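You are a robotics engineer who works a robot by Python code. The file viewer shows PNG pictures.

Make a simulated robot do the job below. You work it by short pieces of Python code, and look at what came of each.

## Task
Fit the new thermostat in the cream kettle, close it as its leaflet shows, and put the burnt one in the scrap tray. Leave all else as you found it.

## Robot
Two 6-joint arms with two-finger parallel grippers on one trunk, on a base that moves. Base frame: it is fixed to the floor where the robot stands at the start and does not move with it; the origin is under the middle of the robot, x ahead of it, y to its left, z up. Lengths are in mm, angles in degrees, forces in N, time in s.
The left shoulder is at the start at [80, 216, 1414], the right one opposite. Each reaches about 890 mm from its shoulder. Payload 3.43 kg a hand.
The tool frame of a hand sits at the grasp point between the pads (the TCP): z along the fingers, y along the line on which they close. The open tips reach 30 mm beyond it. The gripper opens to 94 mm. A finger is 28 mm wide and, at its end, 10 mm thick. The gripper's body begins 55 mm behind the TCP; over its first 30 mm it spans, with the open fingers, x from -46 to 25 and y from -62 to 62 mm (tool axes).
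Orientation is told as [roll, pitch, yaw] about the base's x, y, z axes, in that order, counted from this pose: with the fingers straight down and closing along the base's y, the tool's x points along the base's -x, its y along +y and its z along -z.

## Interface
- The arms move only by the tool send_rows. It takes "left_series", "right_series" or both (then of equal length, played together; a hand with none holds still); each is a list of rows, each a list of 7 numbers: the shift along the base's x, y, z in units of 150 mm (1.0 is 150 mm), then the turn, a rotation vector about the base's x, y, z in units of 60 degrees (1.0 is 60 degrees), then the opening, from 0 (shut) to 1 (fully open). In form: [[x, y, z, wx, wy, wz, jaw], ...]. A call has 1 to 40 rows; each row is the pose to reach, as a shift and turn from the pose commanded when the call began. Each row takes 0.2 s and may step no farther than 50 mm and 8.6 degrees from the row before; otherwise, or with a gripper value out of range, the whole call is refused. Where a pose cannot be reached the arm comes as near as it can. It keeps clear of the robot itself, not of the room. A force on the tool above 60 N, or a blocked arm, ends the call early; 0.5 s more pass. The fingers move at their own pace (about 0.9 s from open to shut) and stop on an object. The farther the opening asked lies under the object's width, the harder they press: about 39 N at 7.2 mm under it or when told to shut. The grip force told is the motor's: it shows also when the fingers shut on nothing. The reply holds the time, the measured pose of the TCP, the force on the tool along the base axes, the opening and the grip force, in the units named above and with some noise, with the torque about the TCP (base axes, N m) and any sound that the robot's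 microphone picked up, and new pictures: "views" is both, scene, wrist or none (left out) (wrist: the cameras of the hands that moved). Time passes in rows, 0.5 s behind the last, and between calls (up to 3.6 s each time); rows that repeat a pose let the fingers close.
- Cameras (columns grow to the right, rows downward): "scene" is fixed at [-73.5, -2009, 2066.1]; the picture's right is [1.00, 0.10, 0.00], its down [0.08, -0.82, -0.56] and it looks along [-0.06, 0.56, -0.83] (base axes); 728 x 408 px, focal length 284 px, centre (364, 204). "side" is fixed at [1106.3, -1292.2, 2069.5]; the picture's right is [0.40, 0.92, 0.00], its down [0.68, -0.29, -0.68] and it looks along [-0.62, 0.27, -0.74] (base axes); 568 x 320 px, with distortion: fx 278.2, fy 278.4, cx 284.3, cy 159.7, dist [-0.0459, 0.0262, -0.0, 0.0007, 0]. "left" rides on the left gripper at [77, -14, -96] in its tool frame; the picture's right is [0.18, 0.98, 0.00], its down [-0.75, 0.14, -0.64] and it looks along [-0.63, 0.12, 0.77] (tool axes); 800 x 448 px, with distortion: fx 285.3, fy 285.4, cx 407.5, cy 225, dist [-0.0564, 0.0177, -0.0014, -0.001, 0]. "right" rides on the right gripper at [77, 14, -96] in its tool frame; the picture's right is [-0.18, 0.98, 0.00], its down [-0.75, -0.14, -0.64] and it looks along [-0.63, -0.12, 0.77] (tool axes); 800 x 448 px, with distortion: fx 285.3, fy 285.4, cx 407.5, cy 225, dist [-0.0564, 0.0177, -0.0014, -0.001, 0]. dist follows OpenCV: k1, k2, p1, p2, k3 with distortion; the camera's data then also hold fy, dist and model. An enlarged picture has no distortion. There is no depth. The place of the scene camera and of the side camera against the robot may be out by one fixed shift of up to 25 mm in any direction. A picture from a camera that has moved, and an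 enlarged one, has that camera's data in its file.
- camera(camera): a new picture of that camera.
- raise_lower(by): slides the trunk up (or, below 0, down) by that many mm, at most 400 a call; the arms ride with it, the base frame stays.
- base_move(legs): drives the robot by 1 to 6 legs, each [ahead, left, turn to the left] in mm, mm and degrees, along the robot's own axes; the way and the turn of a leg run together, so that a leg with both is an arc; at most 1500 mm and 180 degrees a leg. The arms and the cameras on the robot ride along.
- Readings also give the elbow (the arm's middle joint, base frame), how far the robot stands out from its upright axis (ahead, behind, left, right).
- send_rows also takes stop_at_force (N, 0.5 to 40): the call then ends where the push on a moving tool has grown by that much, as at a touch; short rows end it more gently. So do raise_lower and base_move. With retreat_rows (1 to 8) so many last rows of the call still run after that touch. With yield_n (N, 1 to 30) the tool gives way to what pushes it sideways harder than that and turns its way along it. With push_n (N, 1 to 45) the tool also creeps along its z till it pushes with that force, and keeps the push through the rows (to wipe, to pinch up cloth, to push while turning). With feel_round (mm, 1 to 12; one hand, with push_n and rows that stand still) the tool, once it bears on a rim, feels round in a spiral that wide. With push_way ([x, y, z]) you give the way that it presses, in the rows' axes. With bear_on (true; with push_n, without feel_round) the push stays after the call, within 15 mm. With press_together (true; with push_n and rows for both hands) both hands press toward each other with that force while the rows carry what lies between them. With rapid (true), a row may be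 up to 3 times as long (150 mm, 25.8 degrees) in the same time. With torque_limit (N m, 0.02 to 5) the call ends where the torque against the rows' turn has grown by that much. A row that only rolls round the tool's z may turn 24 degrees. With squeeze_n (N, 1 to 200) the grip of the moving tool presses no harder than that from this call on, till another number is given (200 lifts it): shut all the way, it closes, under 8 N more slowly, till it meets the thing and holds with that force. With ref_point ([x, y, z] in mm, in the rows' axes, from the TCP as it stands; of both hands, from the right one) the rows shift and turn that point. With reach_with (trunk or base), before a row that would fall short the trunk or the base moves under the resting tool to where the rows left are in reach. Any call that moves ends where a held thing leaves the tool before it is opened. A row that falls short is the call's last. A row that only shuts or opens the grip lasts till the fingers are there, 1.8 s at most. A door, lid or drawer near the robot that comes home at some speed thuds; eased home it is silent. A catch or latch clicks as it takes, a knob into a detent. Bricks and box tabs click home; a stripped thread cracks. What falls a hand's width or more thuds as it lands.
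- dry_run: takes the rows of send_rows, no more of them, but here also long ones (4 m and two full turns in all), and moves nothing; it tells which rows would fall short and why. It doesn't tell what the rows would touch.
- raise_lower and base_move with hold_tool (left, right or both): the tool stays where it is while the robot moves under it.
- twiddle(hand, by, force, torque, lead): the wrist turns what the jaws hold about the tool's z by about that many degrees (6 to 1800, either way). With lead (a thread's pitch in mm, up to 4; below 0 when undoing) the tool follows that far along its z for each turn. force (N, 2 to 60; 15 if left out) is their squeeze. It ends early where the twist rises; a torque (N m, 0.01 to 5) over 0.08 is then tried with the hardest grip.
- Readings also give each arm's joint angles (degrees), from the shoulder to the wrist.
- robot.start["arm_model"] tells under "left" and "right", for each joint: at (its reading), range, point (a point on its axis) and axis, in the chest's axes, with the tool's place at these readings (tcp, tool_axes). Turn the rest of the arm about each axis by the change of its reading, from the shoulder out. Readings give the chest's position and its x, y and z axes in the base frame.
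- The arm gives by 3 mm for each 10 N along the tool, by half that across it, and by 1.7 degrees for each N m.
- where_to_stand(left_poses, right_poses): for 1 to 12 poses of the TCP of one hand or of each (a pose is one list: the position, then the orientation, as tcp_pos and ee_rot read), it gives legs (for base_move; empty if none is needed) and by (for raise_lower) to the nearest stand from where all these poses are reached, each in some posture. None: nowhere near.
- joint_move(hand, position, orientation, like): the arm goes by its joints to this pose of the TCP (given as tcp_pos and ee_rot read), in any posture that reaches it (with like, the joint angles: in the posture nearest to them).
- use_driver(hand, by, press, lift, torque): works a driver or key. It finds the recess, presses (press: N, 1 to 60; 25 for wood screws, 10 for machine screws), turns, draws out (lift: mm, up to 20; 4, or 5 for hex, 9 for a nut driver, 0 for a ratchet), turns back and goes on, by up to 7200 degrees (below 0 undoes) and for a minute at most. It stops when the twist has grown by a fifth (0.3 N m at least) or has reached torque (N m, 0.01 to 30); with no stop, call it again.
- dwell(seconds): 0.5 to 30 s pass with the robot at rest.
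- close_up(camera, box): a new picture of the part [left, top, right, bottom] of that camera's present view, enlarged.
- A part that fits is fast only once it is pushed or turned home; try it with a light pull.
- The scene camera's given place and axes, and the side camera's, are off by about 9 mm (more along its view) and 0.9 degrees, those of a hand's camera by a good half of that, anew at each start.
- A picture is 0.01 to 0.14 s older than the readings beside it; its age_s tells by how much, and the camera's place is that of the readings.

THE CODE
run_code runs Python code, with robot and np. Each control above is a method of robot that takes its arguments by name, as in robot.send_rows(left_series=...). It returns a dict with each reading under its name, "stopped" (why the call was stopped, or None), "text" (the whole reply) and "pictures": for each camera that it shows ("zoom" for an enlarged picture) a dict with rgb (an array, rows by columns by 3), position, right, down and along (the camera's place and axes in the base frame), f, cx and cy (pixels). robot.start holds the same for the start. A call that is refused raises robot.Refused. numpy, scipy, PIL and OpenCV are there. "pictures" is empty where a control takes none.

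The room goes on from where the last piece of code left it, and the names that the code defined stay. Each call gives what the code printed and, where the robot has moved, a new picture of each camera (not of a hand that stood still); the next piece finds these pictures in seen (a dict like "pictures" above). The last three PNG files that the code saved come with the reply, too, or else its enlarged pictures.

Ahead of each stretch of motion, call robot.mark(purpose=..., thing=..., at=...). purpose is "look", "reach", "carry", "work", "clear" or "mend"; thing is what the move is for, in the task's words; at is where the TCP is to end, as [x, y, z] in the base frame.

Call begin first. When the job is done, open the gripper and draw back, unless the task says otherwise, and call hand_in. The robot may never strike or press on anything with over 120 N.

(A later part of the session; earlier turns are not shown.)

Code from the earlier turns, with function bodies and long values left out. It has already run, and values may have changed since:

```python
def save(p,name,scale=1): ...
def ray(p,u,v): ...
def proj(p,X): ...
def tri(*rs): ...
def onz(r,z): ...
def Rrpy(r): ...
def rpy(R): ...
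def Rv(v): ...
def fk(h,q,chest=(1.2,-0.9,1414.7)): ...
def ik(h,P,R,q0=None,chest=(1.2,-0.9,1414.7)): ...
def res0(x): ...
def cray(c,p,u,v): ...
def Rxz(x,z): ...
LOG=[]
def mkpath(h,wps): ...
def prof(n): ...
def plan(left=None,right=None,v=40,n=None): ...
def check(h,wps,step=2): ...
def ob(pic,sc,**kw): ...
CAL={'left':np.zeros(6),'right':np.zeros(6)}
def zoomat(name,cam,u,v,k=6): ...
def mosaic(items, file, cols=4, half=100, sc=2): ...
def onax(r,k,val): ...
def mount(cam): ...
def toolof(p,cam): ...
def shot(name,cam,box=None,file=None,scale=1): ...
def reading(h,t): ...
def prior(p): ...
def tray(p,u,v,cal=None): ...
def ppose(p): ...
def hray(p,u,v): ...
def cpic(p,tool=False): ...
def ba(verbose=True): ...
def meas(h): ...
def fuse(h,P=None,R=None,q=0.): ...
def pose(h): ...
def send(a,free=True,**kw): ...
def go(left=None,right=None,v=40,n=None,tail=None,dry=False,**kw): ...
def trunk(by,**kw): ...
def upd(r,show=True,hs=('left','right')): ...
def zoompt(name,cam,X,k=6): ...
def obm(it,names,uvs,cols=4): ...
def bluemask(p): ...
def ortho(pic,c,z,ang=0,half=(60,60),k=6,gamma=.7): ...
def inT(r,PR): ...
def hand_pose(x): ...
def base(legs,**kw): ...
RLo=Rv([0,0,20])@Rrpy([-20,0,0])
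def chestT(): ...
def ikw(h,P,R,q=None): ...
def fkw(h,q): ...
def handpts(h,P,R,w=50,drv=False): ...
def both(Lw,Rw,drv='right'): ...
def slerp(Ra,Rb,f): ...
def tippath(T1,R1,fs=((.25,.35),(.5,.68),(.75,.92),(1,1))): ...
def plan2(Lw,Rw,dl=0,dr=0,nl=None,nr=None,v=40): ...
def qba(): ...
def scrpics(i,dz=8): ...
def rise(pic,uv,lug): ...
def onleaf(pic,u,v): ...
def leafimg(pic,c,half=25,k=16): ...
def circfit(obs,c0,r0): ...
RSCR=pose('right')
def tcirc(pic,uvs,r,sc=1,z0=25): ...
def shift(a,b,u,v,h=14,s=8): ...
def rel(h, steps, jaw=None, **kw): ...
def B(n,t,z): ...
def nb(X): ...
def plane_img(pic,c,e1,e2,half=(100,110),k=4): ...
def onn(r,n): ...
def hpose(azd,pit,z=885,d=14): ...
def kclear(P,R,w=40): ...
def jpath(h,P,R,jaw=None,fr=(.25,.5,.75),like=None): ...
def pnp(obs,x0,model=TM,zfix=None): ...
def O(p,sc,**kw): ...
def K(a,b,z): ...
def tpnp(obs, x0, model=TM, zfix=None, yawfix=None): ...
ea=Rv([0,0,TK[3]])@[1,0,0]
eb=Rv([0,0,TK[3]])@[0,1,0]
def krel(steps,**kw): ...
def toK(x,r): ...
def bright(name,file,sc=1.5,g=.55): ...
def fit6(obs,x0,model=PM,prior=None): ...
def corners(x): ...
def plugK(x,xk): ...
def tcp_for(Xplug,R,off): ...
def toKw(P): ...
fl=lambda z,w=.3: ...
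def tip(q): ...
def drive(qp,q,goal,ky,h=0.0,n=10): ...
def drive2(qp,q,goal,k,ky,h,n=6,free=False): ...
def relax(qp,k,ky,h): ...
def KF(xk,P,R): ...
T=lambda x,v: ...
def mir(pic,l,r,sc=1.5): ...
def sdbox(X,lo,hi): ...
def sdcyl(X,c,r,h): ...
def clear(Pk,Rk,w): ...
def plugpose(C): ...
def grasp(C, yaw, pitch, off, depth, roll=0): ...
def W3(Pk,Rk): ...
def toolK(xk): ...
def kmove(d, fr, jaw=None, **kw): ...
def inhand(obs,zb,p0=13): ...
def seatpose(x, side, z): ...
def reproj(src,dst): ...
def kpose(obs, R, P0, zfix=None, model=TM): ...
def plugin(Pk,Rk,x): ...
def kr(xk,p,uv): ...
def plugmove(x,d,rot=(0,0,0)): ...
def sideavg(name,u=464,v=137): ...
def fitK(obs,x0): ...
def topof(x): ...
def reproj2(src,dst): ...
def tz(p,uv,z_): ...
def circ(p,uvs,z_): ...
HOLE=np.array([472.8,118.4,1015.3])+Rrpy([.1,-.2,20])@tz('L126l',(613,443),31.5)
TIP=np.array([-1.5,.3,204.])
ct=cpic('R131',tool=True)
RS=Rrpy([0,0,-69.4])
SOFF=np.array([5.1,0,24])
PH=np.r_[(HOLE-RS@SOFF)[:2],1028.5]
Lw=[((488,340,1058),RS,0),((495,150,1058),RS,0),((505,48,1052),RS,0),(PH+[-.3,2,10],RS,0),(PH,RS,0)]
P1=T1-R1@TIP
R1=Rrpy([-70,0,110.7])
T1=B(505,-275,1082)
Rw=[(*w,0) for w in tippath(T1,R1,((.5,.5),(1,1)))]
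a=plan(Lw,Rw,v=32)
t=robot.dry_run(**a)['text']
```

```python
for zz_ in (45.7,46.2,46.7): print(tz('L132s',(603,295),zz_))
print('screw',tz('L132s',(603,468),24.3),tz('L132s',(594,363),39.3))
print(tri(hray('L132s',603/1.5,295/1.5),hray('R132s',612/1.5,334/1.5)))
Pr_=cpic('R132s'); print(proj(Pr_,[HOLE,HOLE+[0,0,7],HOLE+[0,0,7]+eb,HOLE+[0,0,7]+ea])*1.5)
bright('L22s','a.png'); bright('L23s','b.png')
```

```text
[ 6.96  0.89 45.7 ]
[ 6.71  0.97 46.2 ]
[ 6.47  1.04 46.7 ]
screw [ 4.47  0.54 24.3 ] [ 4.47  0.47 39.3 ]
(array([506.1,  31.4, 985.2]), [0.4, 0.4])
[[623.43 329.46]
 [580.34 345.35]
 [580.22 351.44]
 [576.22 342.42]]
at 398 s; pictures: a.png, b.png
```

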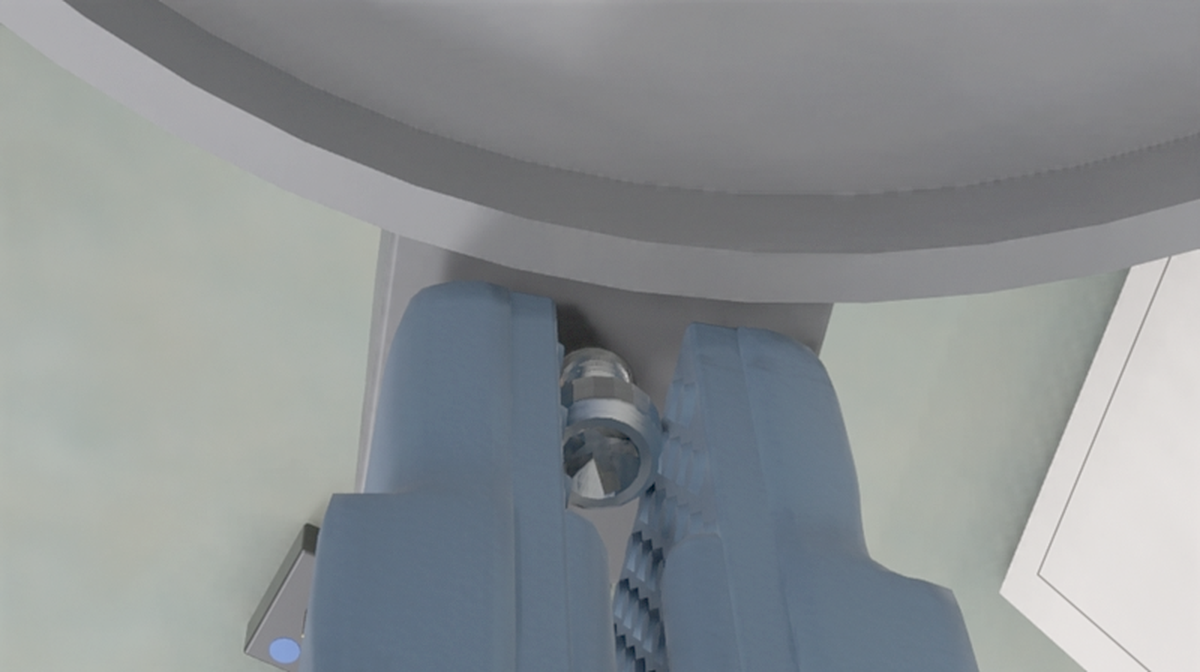

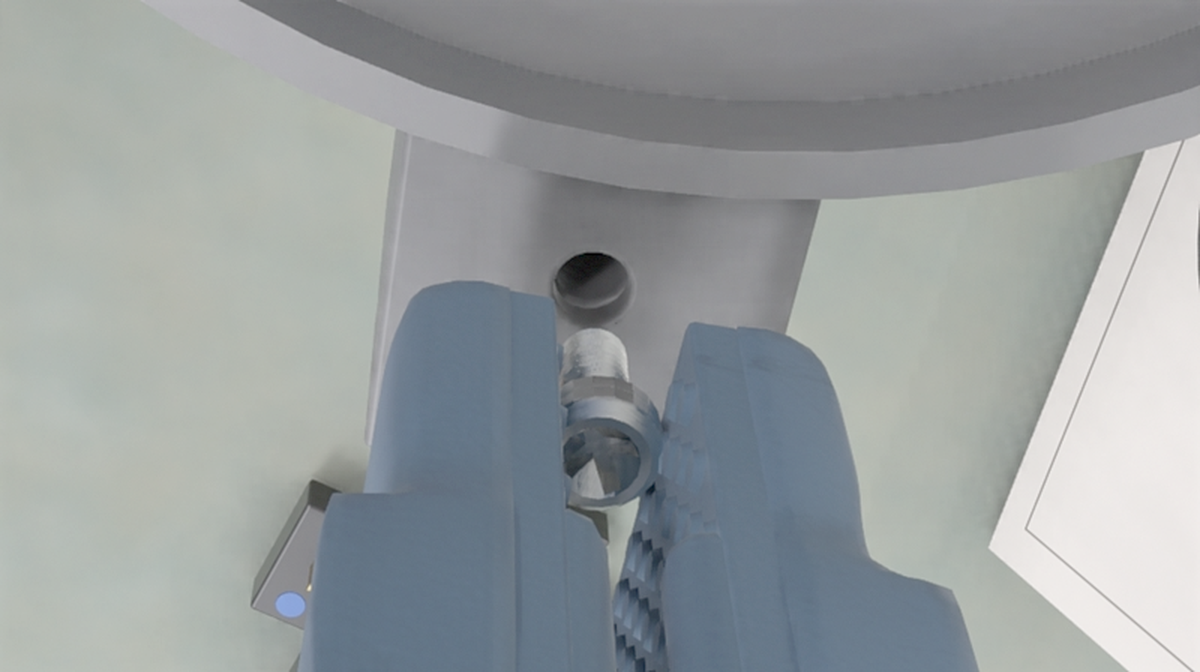

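```python
for r_ in LOG:
    if 174<=r_['time']<=178.1: print(r_['time'],r_['left_tcp_pos'],r_['left_ee_rot'],r_['left_contact_force'])
print(ppose('L22s')[0],ppose('L23s')[0])
for zz_ in (47.9,48.5,49.2): print(tz('L23s',(593,287),zz_))
print('screw',tz('L23s',(603,462),24.2),tz('L23s',(594,357),39.2),'hole when in',tz('L22s',(594,385),35.2))
```

```text
174.0 [507.4, 24.4, 1034.8] [0.0, 0.0, -69.5] [0.5, 0.7, 0.5]
176.5 [510.1, 25.4, 1019.7] [-0.1, 0.1, -69.5] [0.2, -0.1, 1.4]
178.0 [508.9, 25.6, 1032.2] [0.0, 0.0, -69.5] [-0.6, 0.1, 0.0]
[ 509.38   24.8  1019.12] [ 509.21   24.87 1032.22]
[ 6.4   0.31 47.9 ]
[ 6.11  0.4  48.5 ]
[ 5.77  0.5  49.2 ]
screw [ 4.99  0.42 24.2 ] [ 5.01  0.35 39.2 ] hole when in [ 4.86  0.24 35.2 ]
at 398 s; pictures: none, as the robot has not moved
```

```python
d=pose('left')[1]@np.array([1.6,.5,0])
r=rel('left',[(d[0],d[1],-z) for z in (1,2.5,4,5.3,6.4,7.4,8.4,9.4,10.2,10.9)],stop_at_force=2.5,free=False)
zoomat('L133s','left',420,165,5); bright('L133s','a.png')
z1=zoompt('R133s','right',HOLE+[0,0,5],6); bright('R133s','b.png')
sideavg('S133',463,144)
```

```text
t 400.4 stopped None chest [-64.5, -170.3, 1502.8]
  left [508.4, 28.5, 1019.2] [-0.1, -0.3, -69.3] F [-0.2, -0.1, -0.7] T [-0.04, 0.01, -0.03] w 7.7 g 26.7 q [-1.8, 22.9, 0.0, 81.0, 0.3, -103.8, -67.3]
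  est left [ 507.44   26.38 1019.04] [ -0.    -0.21 -69.32] meas [ 507.99   27.13 1018.97]
at 400 s; pictures: scene, left, side, a.png, b.png, c.png
```

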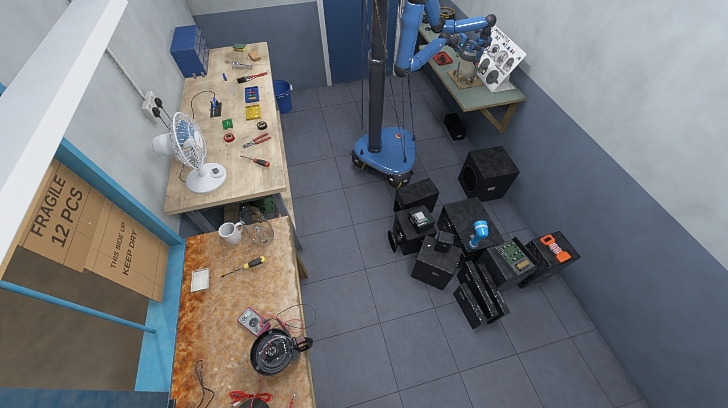

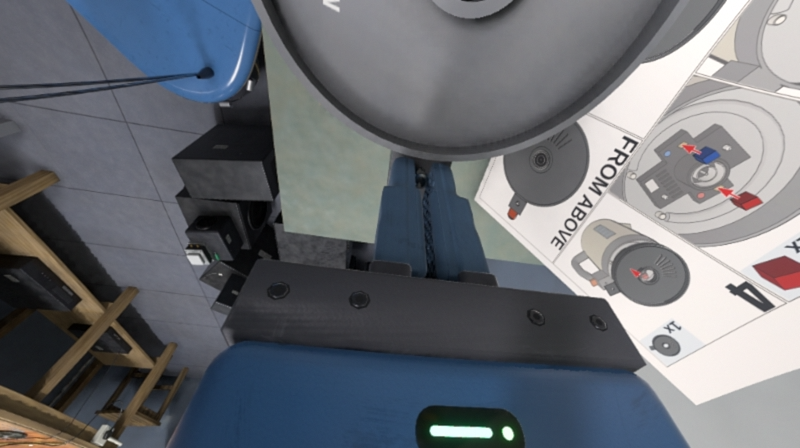

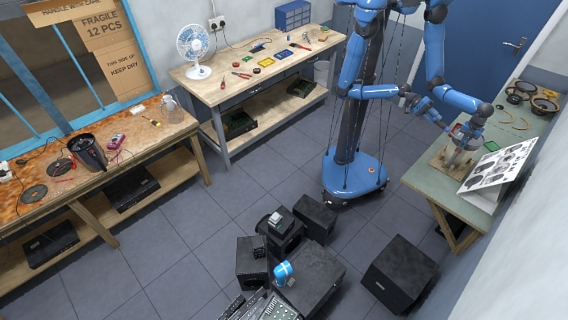

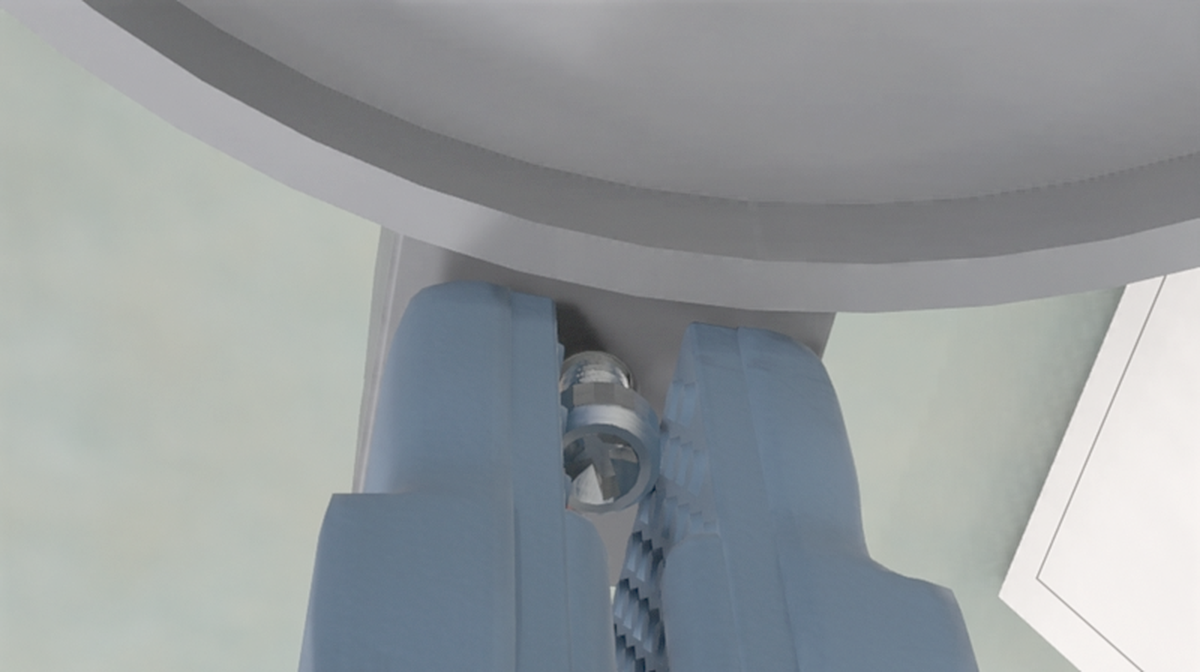

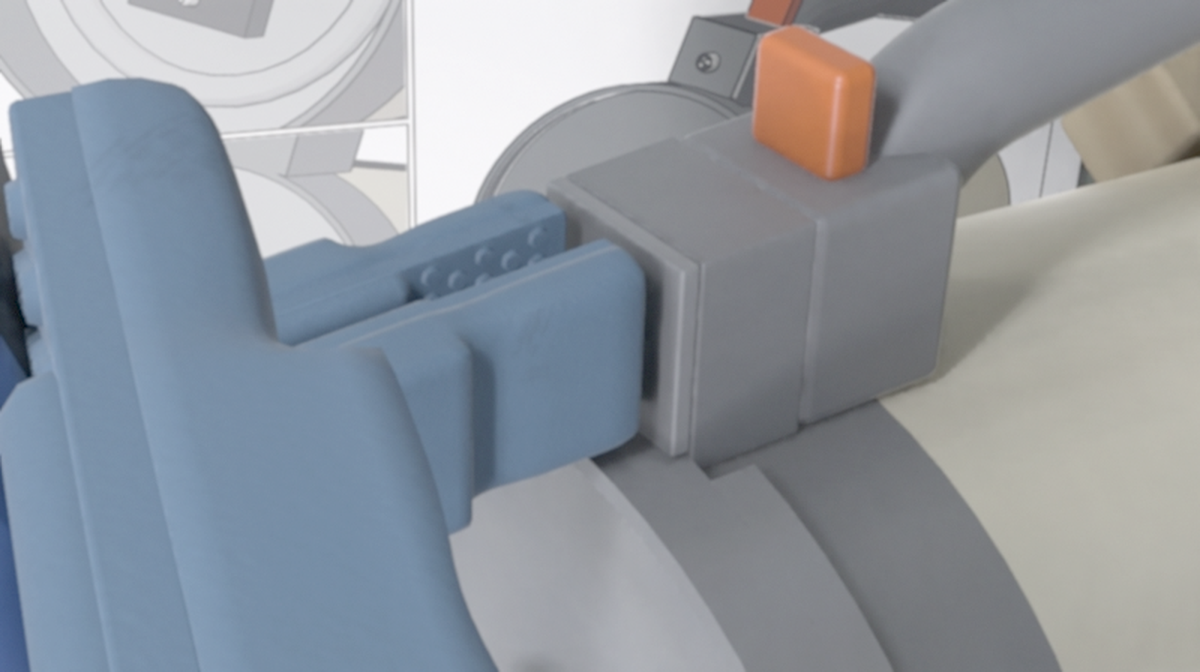

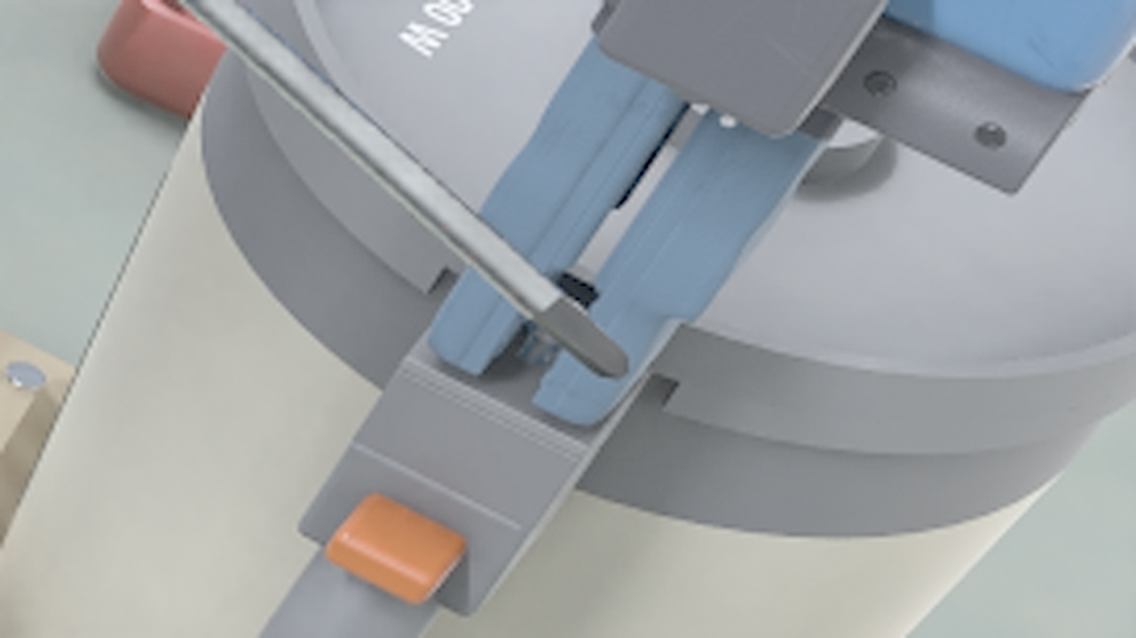

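```python
import inspect
print(pose('left'), pose('right'))
zoomat('L134','left',420,165,5,'a.png') if len(inspect.signature(zoomat).parameters)>5 else zoomat('L134','left',420,165,5)
```

```text
(array([ 507.44,   26.38, 1019.04]), array([[-0.35,  0.94,  0.  ],
       [ 0.94,  0.35, -0.  ],
       [-0.  , -0.  , -1.  ]])) (array([ 391.38, -149.04, 1152.76]), array([[ 0.35, -0.32,  0.88],
       [-0.94, -0.12,  0.33],
       [ 0.  , -0.94, -0.34]]))
at 400 s; pictures: 1033_zoom.png
```

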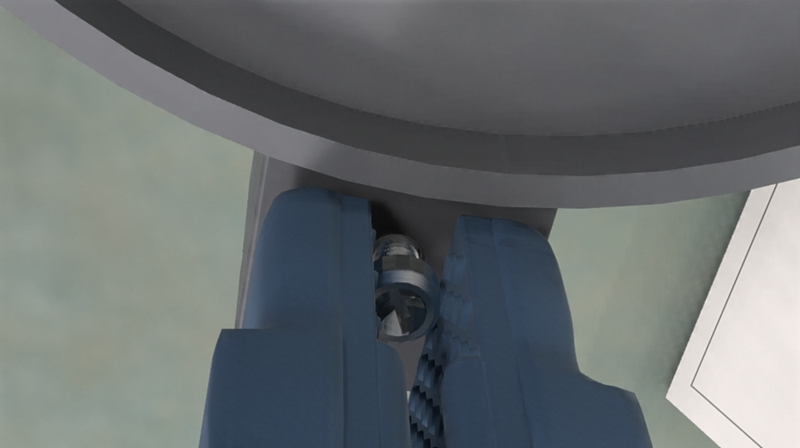

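```python
robot.mark(purpose='carry',thing='cover screw',at=[507.4,26.4,1017.6])
r=rel('left',[(0,0,-.4),(0,0,-.8),(0,0,-1.2),(0,0,-1.2),(0,0,-1.2),(0,0,-1.2)],free=False,stop_at_force=2.5)
print(r['text'][:1200])
zoomat('L135','left',420,165,5); bright('L135','a.png')
sideavg('S135',463,144)
```

```text
t 401.8 stopped None chest [-64.9, -170.2, 1502.8]
  left [508.4, 28.5, 1019.1] [0.0, -0.3, -69.3] F [-0.6, 0.4, 2.5] T [-0.02, 0.08, 0.03] w 7.7 g 27.1 q [-1.9, 22.9, 0.0, 80.8, 0.3, -103.7, -67.2]
  * left_mean force: [-0.71, -0.26, 0.7]
  * right_mean force: [-0.29, -0.1, -0.9]
  est left [ 507.44   26.38 1017.84] [ -0.    -0.21 -69.32] meas [ 508.01   27.11 1018.9 ]
time: 401.8
left_tcp_pos: [508.4, 28.5, 1019.1]
left_ee_rot: [0.0, -0.3, -69.3]
left_contact_force: [-0.6, 0.4, 2.5]
left_mean force: [-0.71, -0.26, 0.7]
left_torque: [-0.02, 0.08, 0.03]
left_width: 7.7
left_grip_force: 27.1
left_joint angles: [-1.9, 22.9, 0.0, 80.8, 0.3, -103.7, -67.2]
left_elbow: [190.4, 39.6, 1182.7]
right_tcp_pos: [391.5, -148.1, 1153.3]
right_ee_rot: [-70.3, 0.0, 110.6]
right_contact_force: [-0.2, 0.4, -1.1]
right_mean force: [-0.29, -0.1, -0.9]
right_torque: [-0.04, 0.07, 0.01]
right_width: 28.4
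right_grip_force: 39.1
right_joint angles: [-40.8, -14.0, 0.0, 124.9, -27.2, -45.1, -63.0]
right_elbow: [-23.7, -422.7, 1143.3]
left joints allow a turn about the tool's z of: [100.0, -240.0]
trunk travel left (down, up): [-835.0, 5.0]
robot x, y, heading: [-65.9, -172.1, 0.2]
stands out: [626.0, 396.0, 340.0, 339.0]
chest position: [-64.9, -170.2, 1502.8]
chest axes: [[1.0, -0.0016, -0.0001], [0.0016, 1.0, 0.0], [0.0001, 0.0, 1.0]]
at 402 s; pictures: scene, side, a.png, c.png
```

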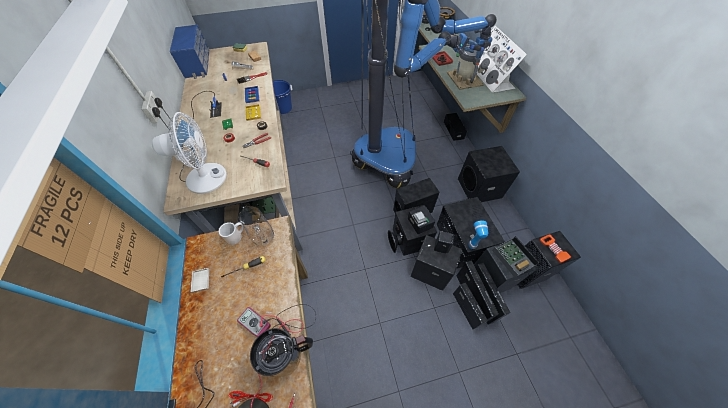

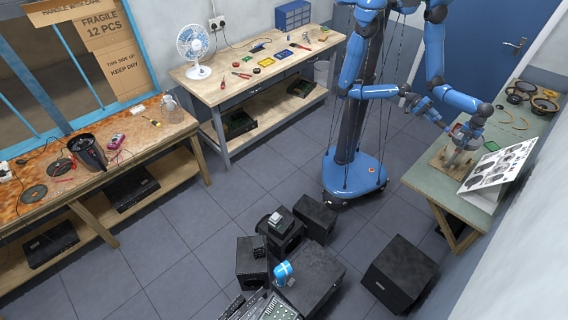

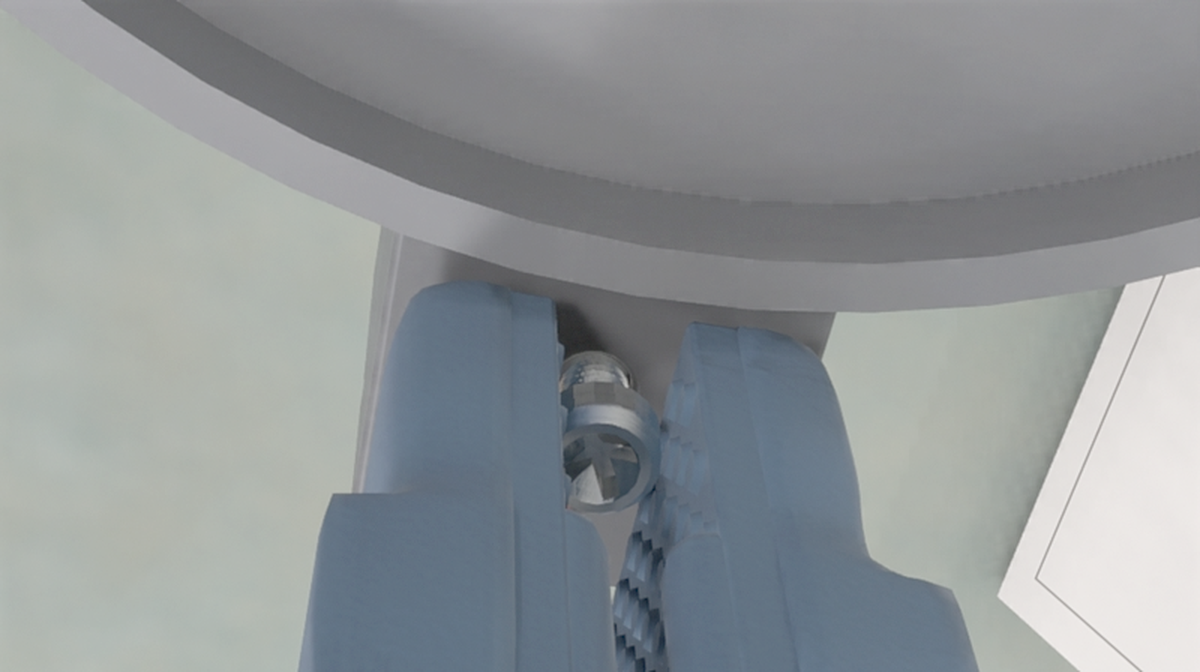

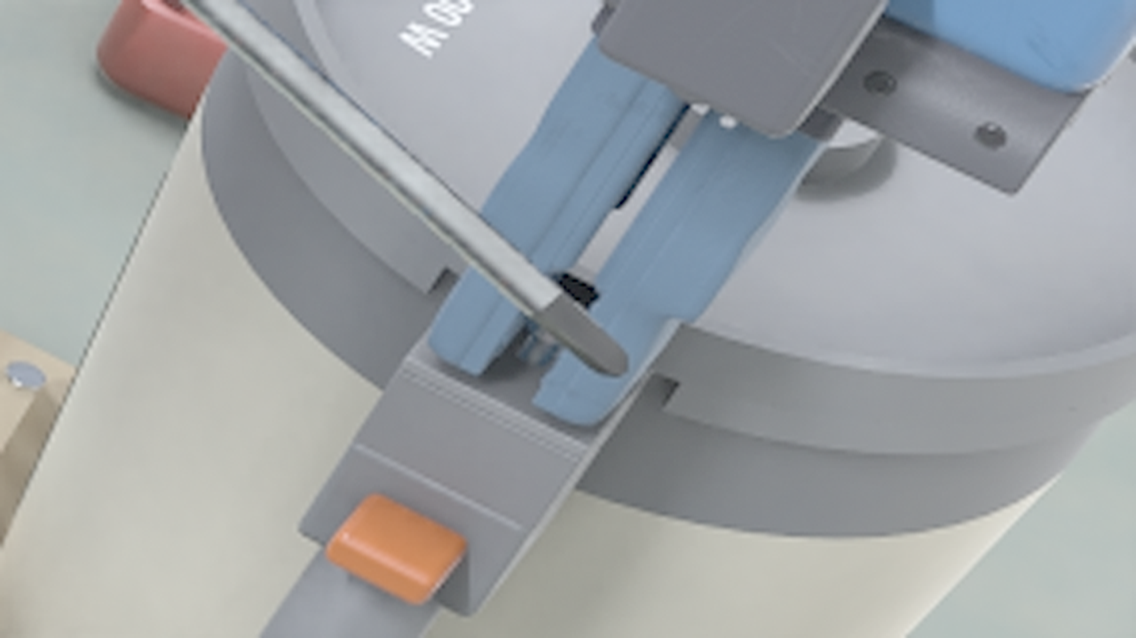

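```python
for l in LOG[-10:]:
    print(l['time'], l['left_tcp_pos'], l['left_contact_force'], l.get('left_mean force'))
for uv in [(400,290),(400,170),(560,150),(700,380),(300,230)]:
    try: print(uv, shift('L134','L135',*uv))
    except Exception as e: print(e)
```

```text
381.3 [489.3, 448.8, 1063.9] [0.1, 0.1, -0.1] None
384.4 [489.1, 448.4, 847.9] [-1.3, 0.8, -0.6] None
387.3 [487.0, 445.1, 823.4] [-0.6, 0.3, 0.0] None
388.9 [486.9, 445.8, 825.0] [0.3, -0.6, 0.4] None
390.1 [486.9, 445.8, 824.9] [-0.1, 0.3, -0.4] None
391.0 [486.8, 447.1, 836.2] [-0.2, -0.7, -0.5] None
394.2 [488.5, 446.0, 1049.9] [-0.4, 0.4, -0.1] None
397.9 [507.5, 24.8, 1030.6] [1.1, -1.3, 0.8] None
400.4 [508.4, 28.5, 1019.2] [-0.2, -0.1, -0.7] None
401.8 [508.4, 28.5, 1019.1] [-0.6, 0.4, 2.5] [-0.71, -0.26, 0.7]
(400, 290) (np.float64(0.2), np.float64(0.0), 1.0)
(400, 170) (np.float64(0.4), np.float64(0.0), 0.98)
(560, 150) (np.float64(4.6), np.float64(0.2), 0.82)
(700, 380) (np.float64(-0.8), np.float64(0.2), 0.99)
(300, 230) (np.float64(0.8), np.float64(0.2), 0.76)
at 402 s; pictures: none, as the robot has not moved
```

```python
robot.mark(purpose='clear',thing='cover screw',at=[450,180,1052])
r=rel('left',[(0,0,0,.2),(0,0,0,.2)],free=False)
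zoomat('L136','left',420,165,5); bright('L136','a.png')
sideavg('S136',463,144)
```

```text
t 402.8 stopped None chest [-64.8, -170.2, 1502.8]
  left [507.8, 27.3, 1017.8] [-0.1, -0.3, -69.3] F [0.7, -0.6, 0.0] T [0.01, 0.0, -0.02] w 18.6 g 0.0 q [-1.9, 22.8, 0.0, 80.9, 0.3, -103.7, -67.2]
  * left_mean force: [-0.32, -0.26, 0.54]
  * right_mean force: [-0.06, 0.22, -0.98]
  est left [ 507.44   26.38 1017.84] [ -0.    -0.21 -69.32] meas [ 507.59   26.46 1017.86]
at 403 s; pictures: scene, left, side, a.png, c.png
```

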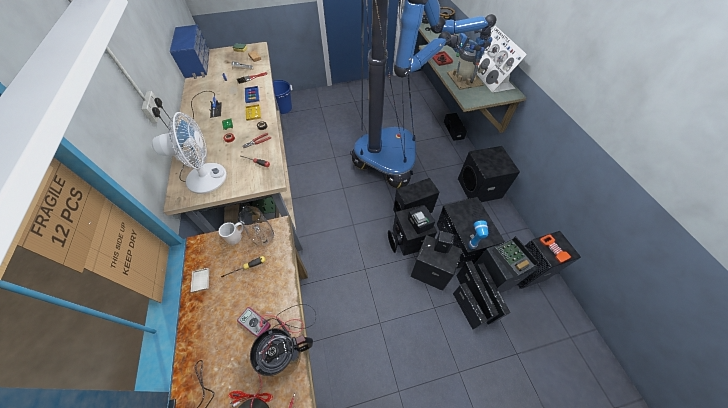

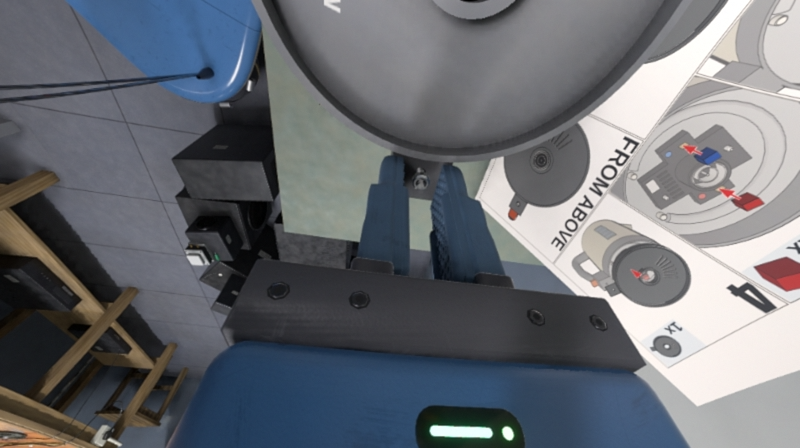

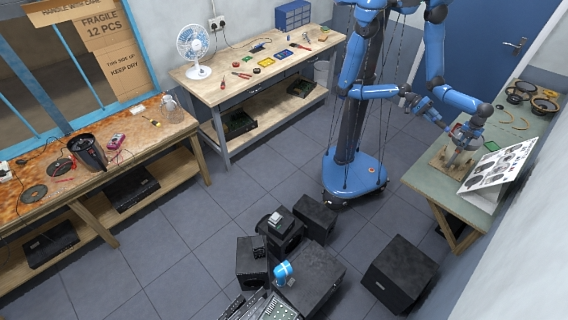

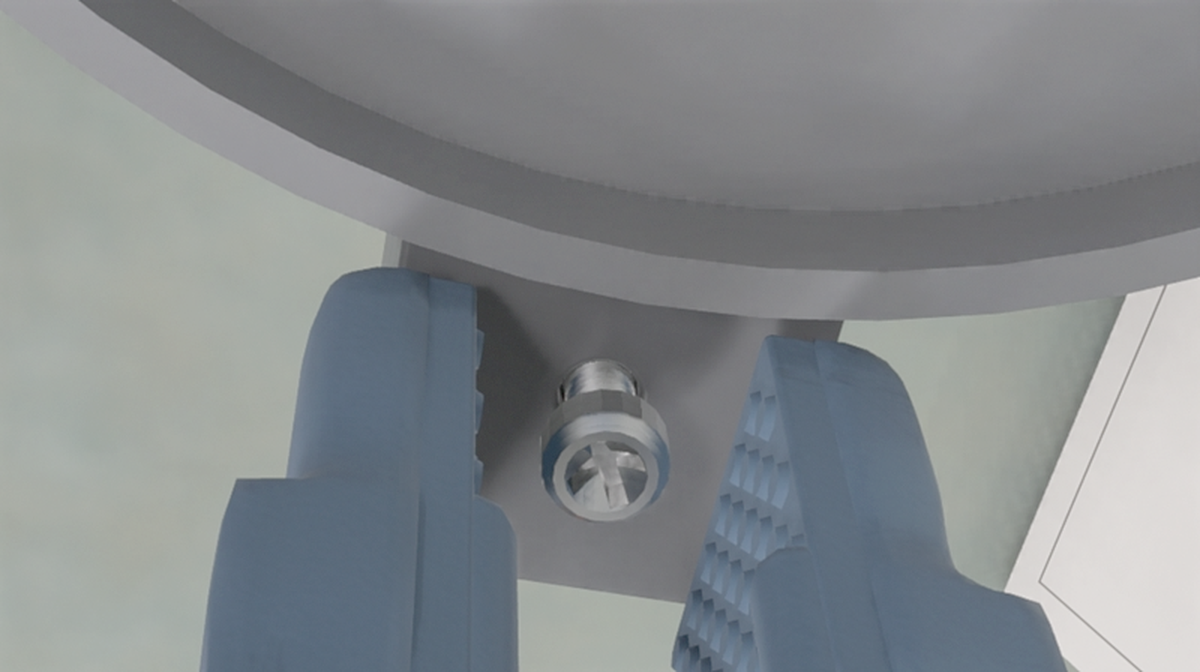

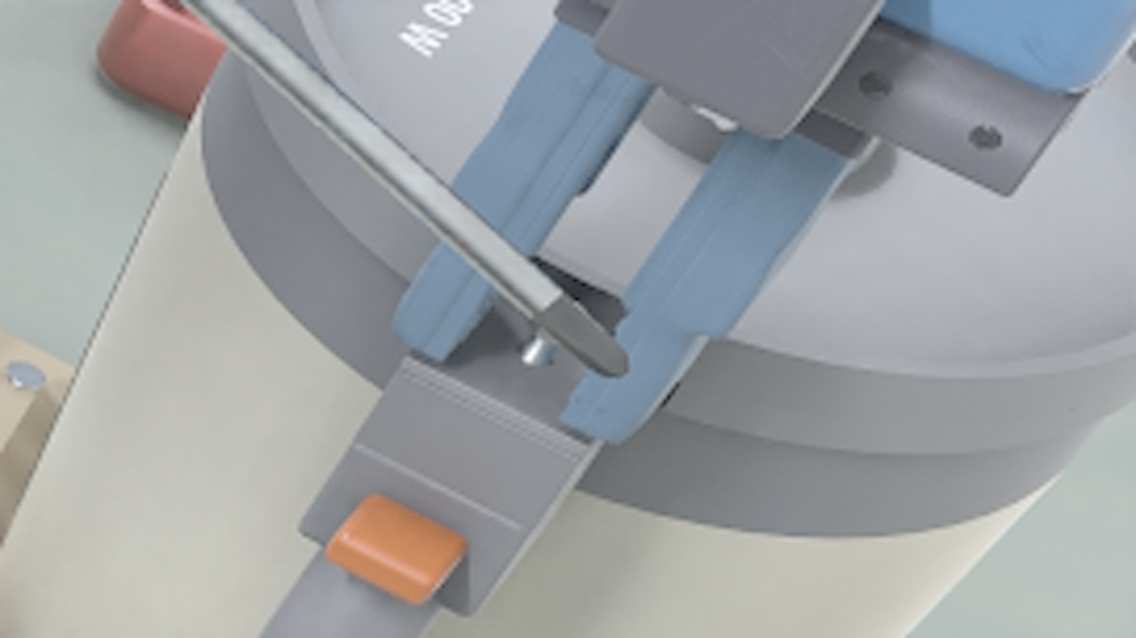

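```python
P,R=pose('left')
print(RLo, rpy(RLo), RSCR[0], rpy(RSCR[1]))
Lw=[(P+[0,0,14],R,.2),(P+[0,0,30],R,.2),(np.array([490,85,1058.]),slerp(R,RLo,.35),.2),(np.array([450,180,1052.]),RLo,.2)]
R1=Rrpy([0,0,125]) if len(inspect.signature(Rrpy).parameters)==1 else Rrpy(0,0,125)
T1=np.array([HOLE[0],HOLE[1],994.7+18])
Rw=[(p,r_,0) for p,r_ in tippath(T1,R1)]
a=plan2(Lw,Rw,dl=0,dr=9,nl=22,nr=20)
print(len(a['left_series']), robot.dry_run(**a)['text'])
def both2(a,drv='right'):
    n=len(list(a.values())[0]); out=[]
    for i in range(n):
        S={}
        for h in CAL:
            P,R=pose(h); row=np.array(a[h+'_series'][i]) if h+'_series' in a else np.zeros(7); S[h]=handpts(h,P+150*row[:3],Rv(60*row[3:6])@R,drv=h==drv)
        d=np.linalg.norm(S['left'][0][:,None]-S['right'][0][None],axis=2)-S['left'][1][:,None]-S['right'][1][None]
        out.append((round(d.min()),S[drv][0][-1].round().tolist(),(pose('left')[0]+150*np.array(a['left_series'][i][:3])).round().tolist() if 'left_series' in a else None))
    for o in out: print(o)
both2(a)
```

```text
[[-0.94 -0.32  0.12]
 [-0.34  0.88 -0.32]
 [ 0.   -0.34 -0.94]] [-20.   0.  20.] [ 507.03   30.28 1200.39] [ -0.21   0.54 135.53]
29 every row is in reach
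(66, [568.0, -83.0, 1085.0], [507.0, 26.0, 1027.0])
(71, [568.0, -83.0, 1085.0], [507.0, 26.0, 1044.0])
(84, [568.0, -83.0, 1085.0], [505.0, 34.0, 1053.0])
(95, [568.0, -83.0, 1085.0], [503.0, 43.0, 1055.0])
(107, [568.0, -83.0, 1085.0], [500.0, 52.0, 1057.0])
(115, [568.0, -83.0, 1085.0], [498.0, 61.0, 1057.0])
(124, [568.0, -83.0, 1085.0], [495.0, 70.0, 1058.0])
(132, [568.0, -83.0, 1085.0], [492.0, 79.0, 1058.0])
(140, [568.0, -83.0, 1085.0], [489.0, 87.0, 1058.0])
(145, [566.0, -80.0, 1084.0], [486.0, 95.0, 1058.0])
(147, [563.0, -74.0, 1082.0], [483.0, 104.0, 1058.0])
(146, [558.0, -65.0, 1078.0], [480.0, 112.0, 1058.0])
(145, [554.0, -56.0, 1074.0], [477.0, 120.0, 1058.0])
(144, [549.0, -48.0, 1070.0], [474.0, 128.0, 1058.0])
(142, [543.0, -40.0, 1066.0], [471.0, 135.0, 1057.0])
(138, [538.0, -31.0, 1063.0], [467.0, 143.0, 1057.0])
(135, [534.0, -22.0, 1059.0], [464.0, 151.0, 1056.0])
(133, [530.0, -14.0, 1056.0], [461.0, 158.0, 1055.0])
(131, [526.0, -7.0, 1052.0], [457.0, 166.0, 1054.0])
(131, [522.0, 0.0, 1047.0], [454.0, 173.0, 1053.0])
(128, [518.0, 7.0, 1043.0], [451.0, 178.0, 1052.0])
(124, [515.0, 13.0, 1040.0], [450.0, 180.0, 1052.0])
(118, [513.0, 18.0, 1036.0], [450.0, 180.0, 1052.0])
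(114, [510.0, 22.0, 1032.0], [450.0, 180.0, 1052.0])
(110, [509.0, 25.0, 1028.0], [450.0, 180.0, 1052.0])
(108, [508.0, 28.0, 1024.0], [450.0, 180.0, 1052.0])
(105, [507.0, 29.0, 1021.0], [450.0, 180.0, 1052.0])
(104, [507.0, 30.0, 1018.0], [450.0, 180.0, 1052.0])
(104, [508.0, 30.0, 1017.0], [450.0, 180.0, 1052.0])
at 403 s; pictures: scene, side
```

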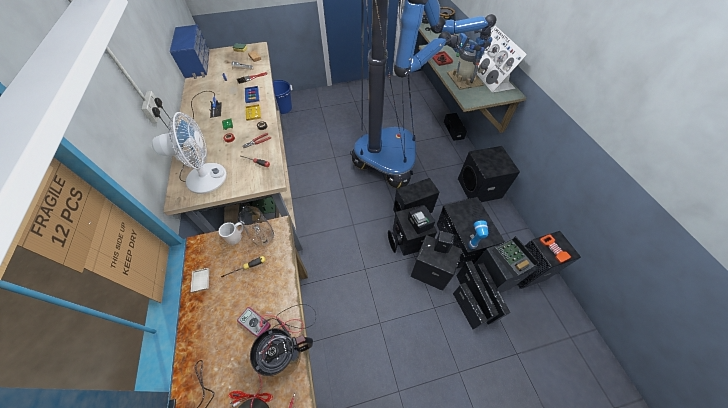

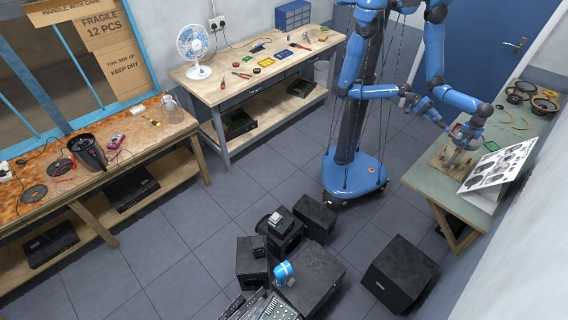

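```python
for i,l in enumerate(LOG):
    p=l['right_tcp_pos']
    if abs(p[0]-507)<15 and abs(p[1]-30)<15:
        print(i,l['time'],p,l['right_ee_rot'],l['right_joint angles'],l['robot x, y, heading'],l.get("right joints allow a turn about the tool's z of"), l.get('stopped'))
        print('    ',[ (k,v) for k,v in l.items() if not k.startswith(('left','right','chest','robot','trunk','stands','time','text','pictures','stopped'))])
print(robot.start['arm_model']['right'])
```

```text
13 34.4 [504.4, 26.2, 1204.2] [0.2, -0.2, 40.0] [-40.0, 57.6, 0.0, 51.2, 0.2, -108.7, 0.1] [-65.9, -172.1, 0.2] [170.0, -170.0] None
     []
14 35.3 [508.0, 27.6, 1195.8] [0.2, -0.1, 40.0] [-40.1, 58.1, 0.0, 49.0, 0.2, -107.0, 0.1] [-65.9, -172.1, 0.2] [170.0, -170.0] None
     []
15 89.1 [506.4, 29.8, 1195.8] [-0.2, 0.5, 163.4] [-40.4, 58.2, 0.0, 48.8, -0.4, -106.6, -123.2] [-65.9, -172.1, 0.2] None None
     [('turned', -618.0)]
16 138.7 [508.5, 28.5, 1199.2] [-0.5, 0.2, 143.5] [-40.2, 58.3, 0.0, 49.4, -0.2, -107.1, -103.4] [-65.9, -172.1, 0.2] None None
     [('turned', -913.0)]
17 158.9 [506.7, 31.1, 1200.4] [-0.2, 0.5, 135.5] [-40.5, 58.8, 0.0, 48.2, -0.5, -106.8, -95.3] [-65.9, -172.1, 0.2] None it comes no further out
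     [('turned', -365.0)]
{'at': [11.48, 8.78, 0.0, 95.74, 0.0, -104.52, -11.48], 'range': [[-107.0, 107.0], [-66.0, 124.0], [0.0, 0.0], [2.0, 147.0], [-164.0, 164.0], [-115.0, 115.0], [-172.0, 172.0]], 'point': [[79.8, -215.6, 102.1], [79.8, -215.6, 0.2], [96.1, -218.9, -107.2], [169.9, -233.9, -352.3], [275.4, -255.3, -362.6], [480.2, -296.9, -308.5], [480.3, -296.9, -378.5]], 'axis': [[0.0002, 0.0, -1.0], [-0.1991, -0.98, 0.0], [0.0, 0.0, 0.0], [-0.1991, -0.98, 0.0], [0.9487, -0.1927, 0.2508], [-0.1991, -0.98, 0.0001], [0.0, -0.0001, -1.0]], 'slides': [False, False, False, False, False, False, False], 'tcp': [480.3, -296.9, -513.5], 'tool_axes': [[-1.0, 0.0, 0.0], [0.0, 1.0, -0.0001], [0.0, -0.0001, -1.0]]}
at 403 s; pictures: none, as the robot has not moved
```

```python
robot.mark(purpose='reach',thing='cover screw (with the screwdriver)',at=[float(x) for x in Rw[-1][0]])
assert robot.dry_run(**a)['text'].startswith('every')
r=send(a)
X=np.array([HOLE[0],HOLE[1],1003.])
it=[zoompt('L137','left',X,6),zoompt('R137','right',X,6)]
bright('L137','a.png'); bright('R137','b.png'); sideavg('S137',463,142); print(it)
```

```text
t 409.1 stopped None chest [-64.8, -170.1, 1502.8]
  left [450.7, 181.3, 1052.8] [-19.7, 0.0, 19.7] F [-0.3, -0.8, -0.5] T [-0.03, 0.01, -0.01] w 18.6 g 0.0 q [26.1, 18.0, 0.0, 92.2, 21.0, -111.0, 1.2]
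  right [507.7, 30.4, 1216.6] [0.1, 0.0, 124.8] F [0.5, 0.5, -1.6] T [0.01, -0.01, 0.03] w 28.4 g 38.2 q [-40.3, 60.1, 0.0, 48.4, 0.1, -108.6, -84.6]
  est left [ 450.64  181.18 1051.97] [-19.74  -0.02  19.72] meas [ 450.71  181.31 1051.97]
  est right [ 507.17   30.33 1216.69] [  0.11  -0.04 124.85] meas [ 507.13   30.36 1216.69]
[('L137', np.float64(404.3607412533195), np.float64(225.50872655579133)), ('R137', np.float64(398.3088059435698), np.float64(227.32417628722146))]
at 409 s; pictures: scene, right, left, side, a.png, b.png, c.png
```

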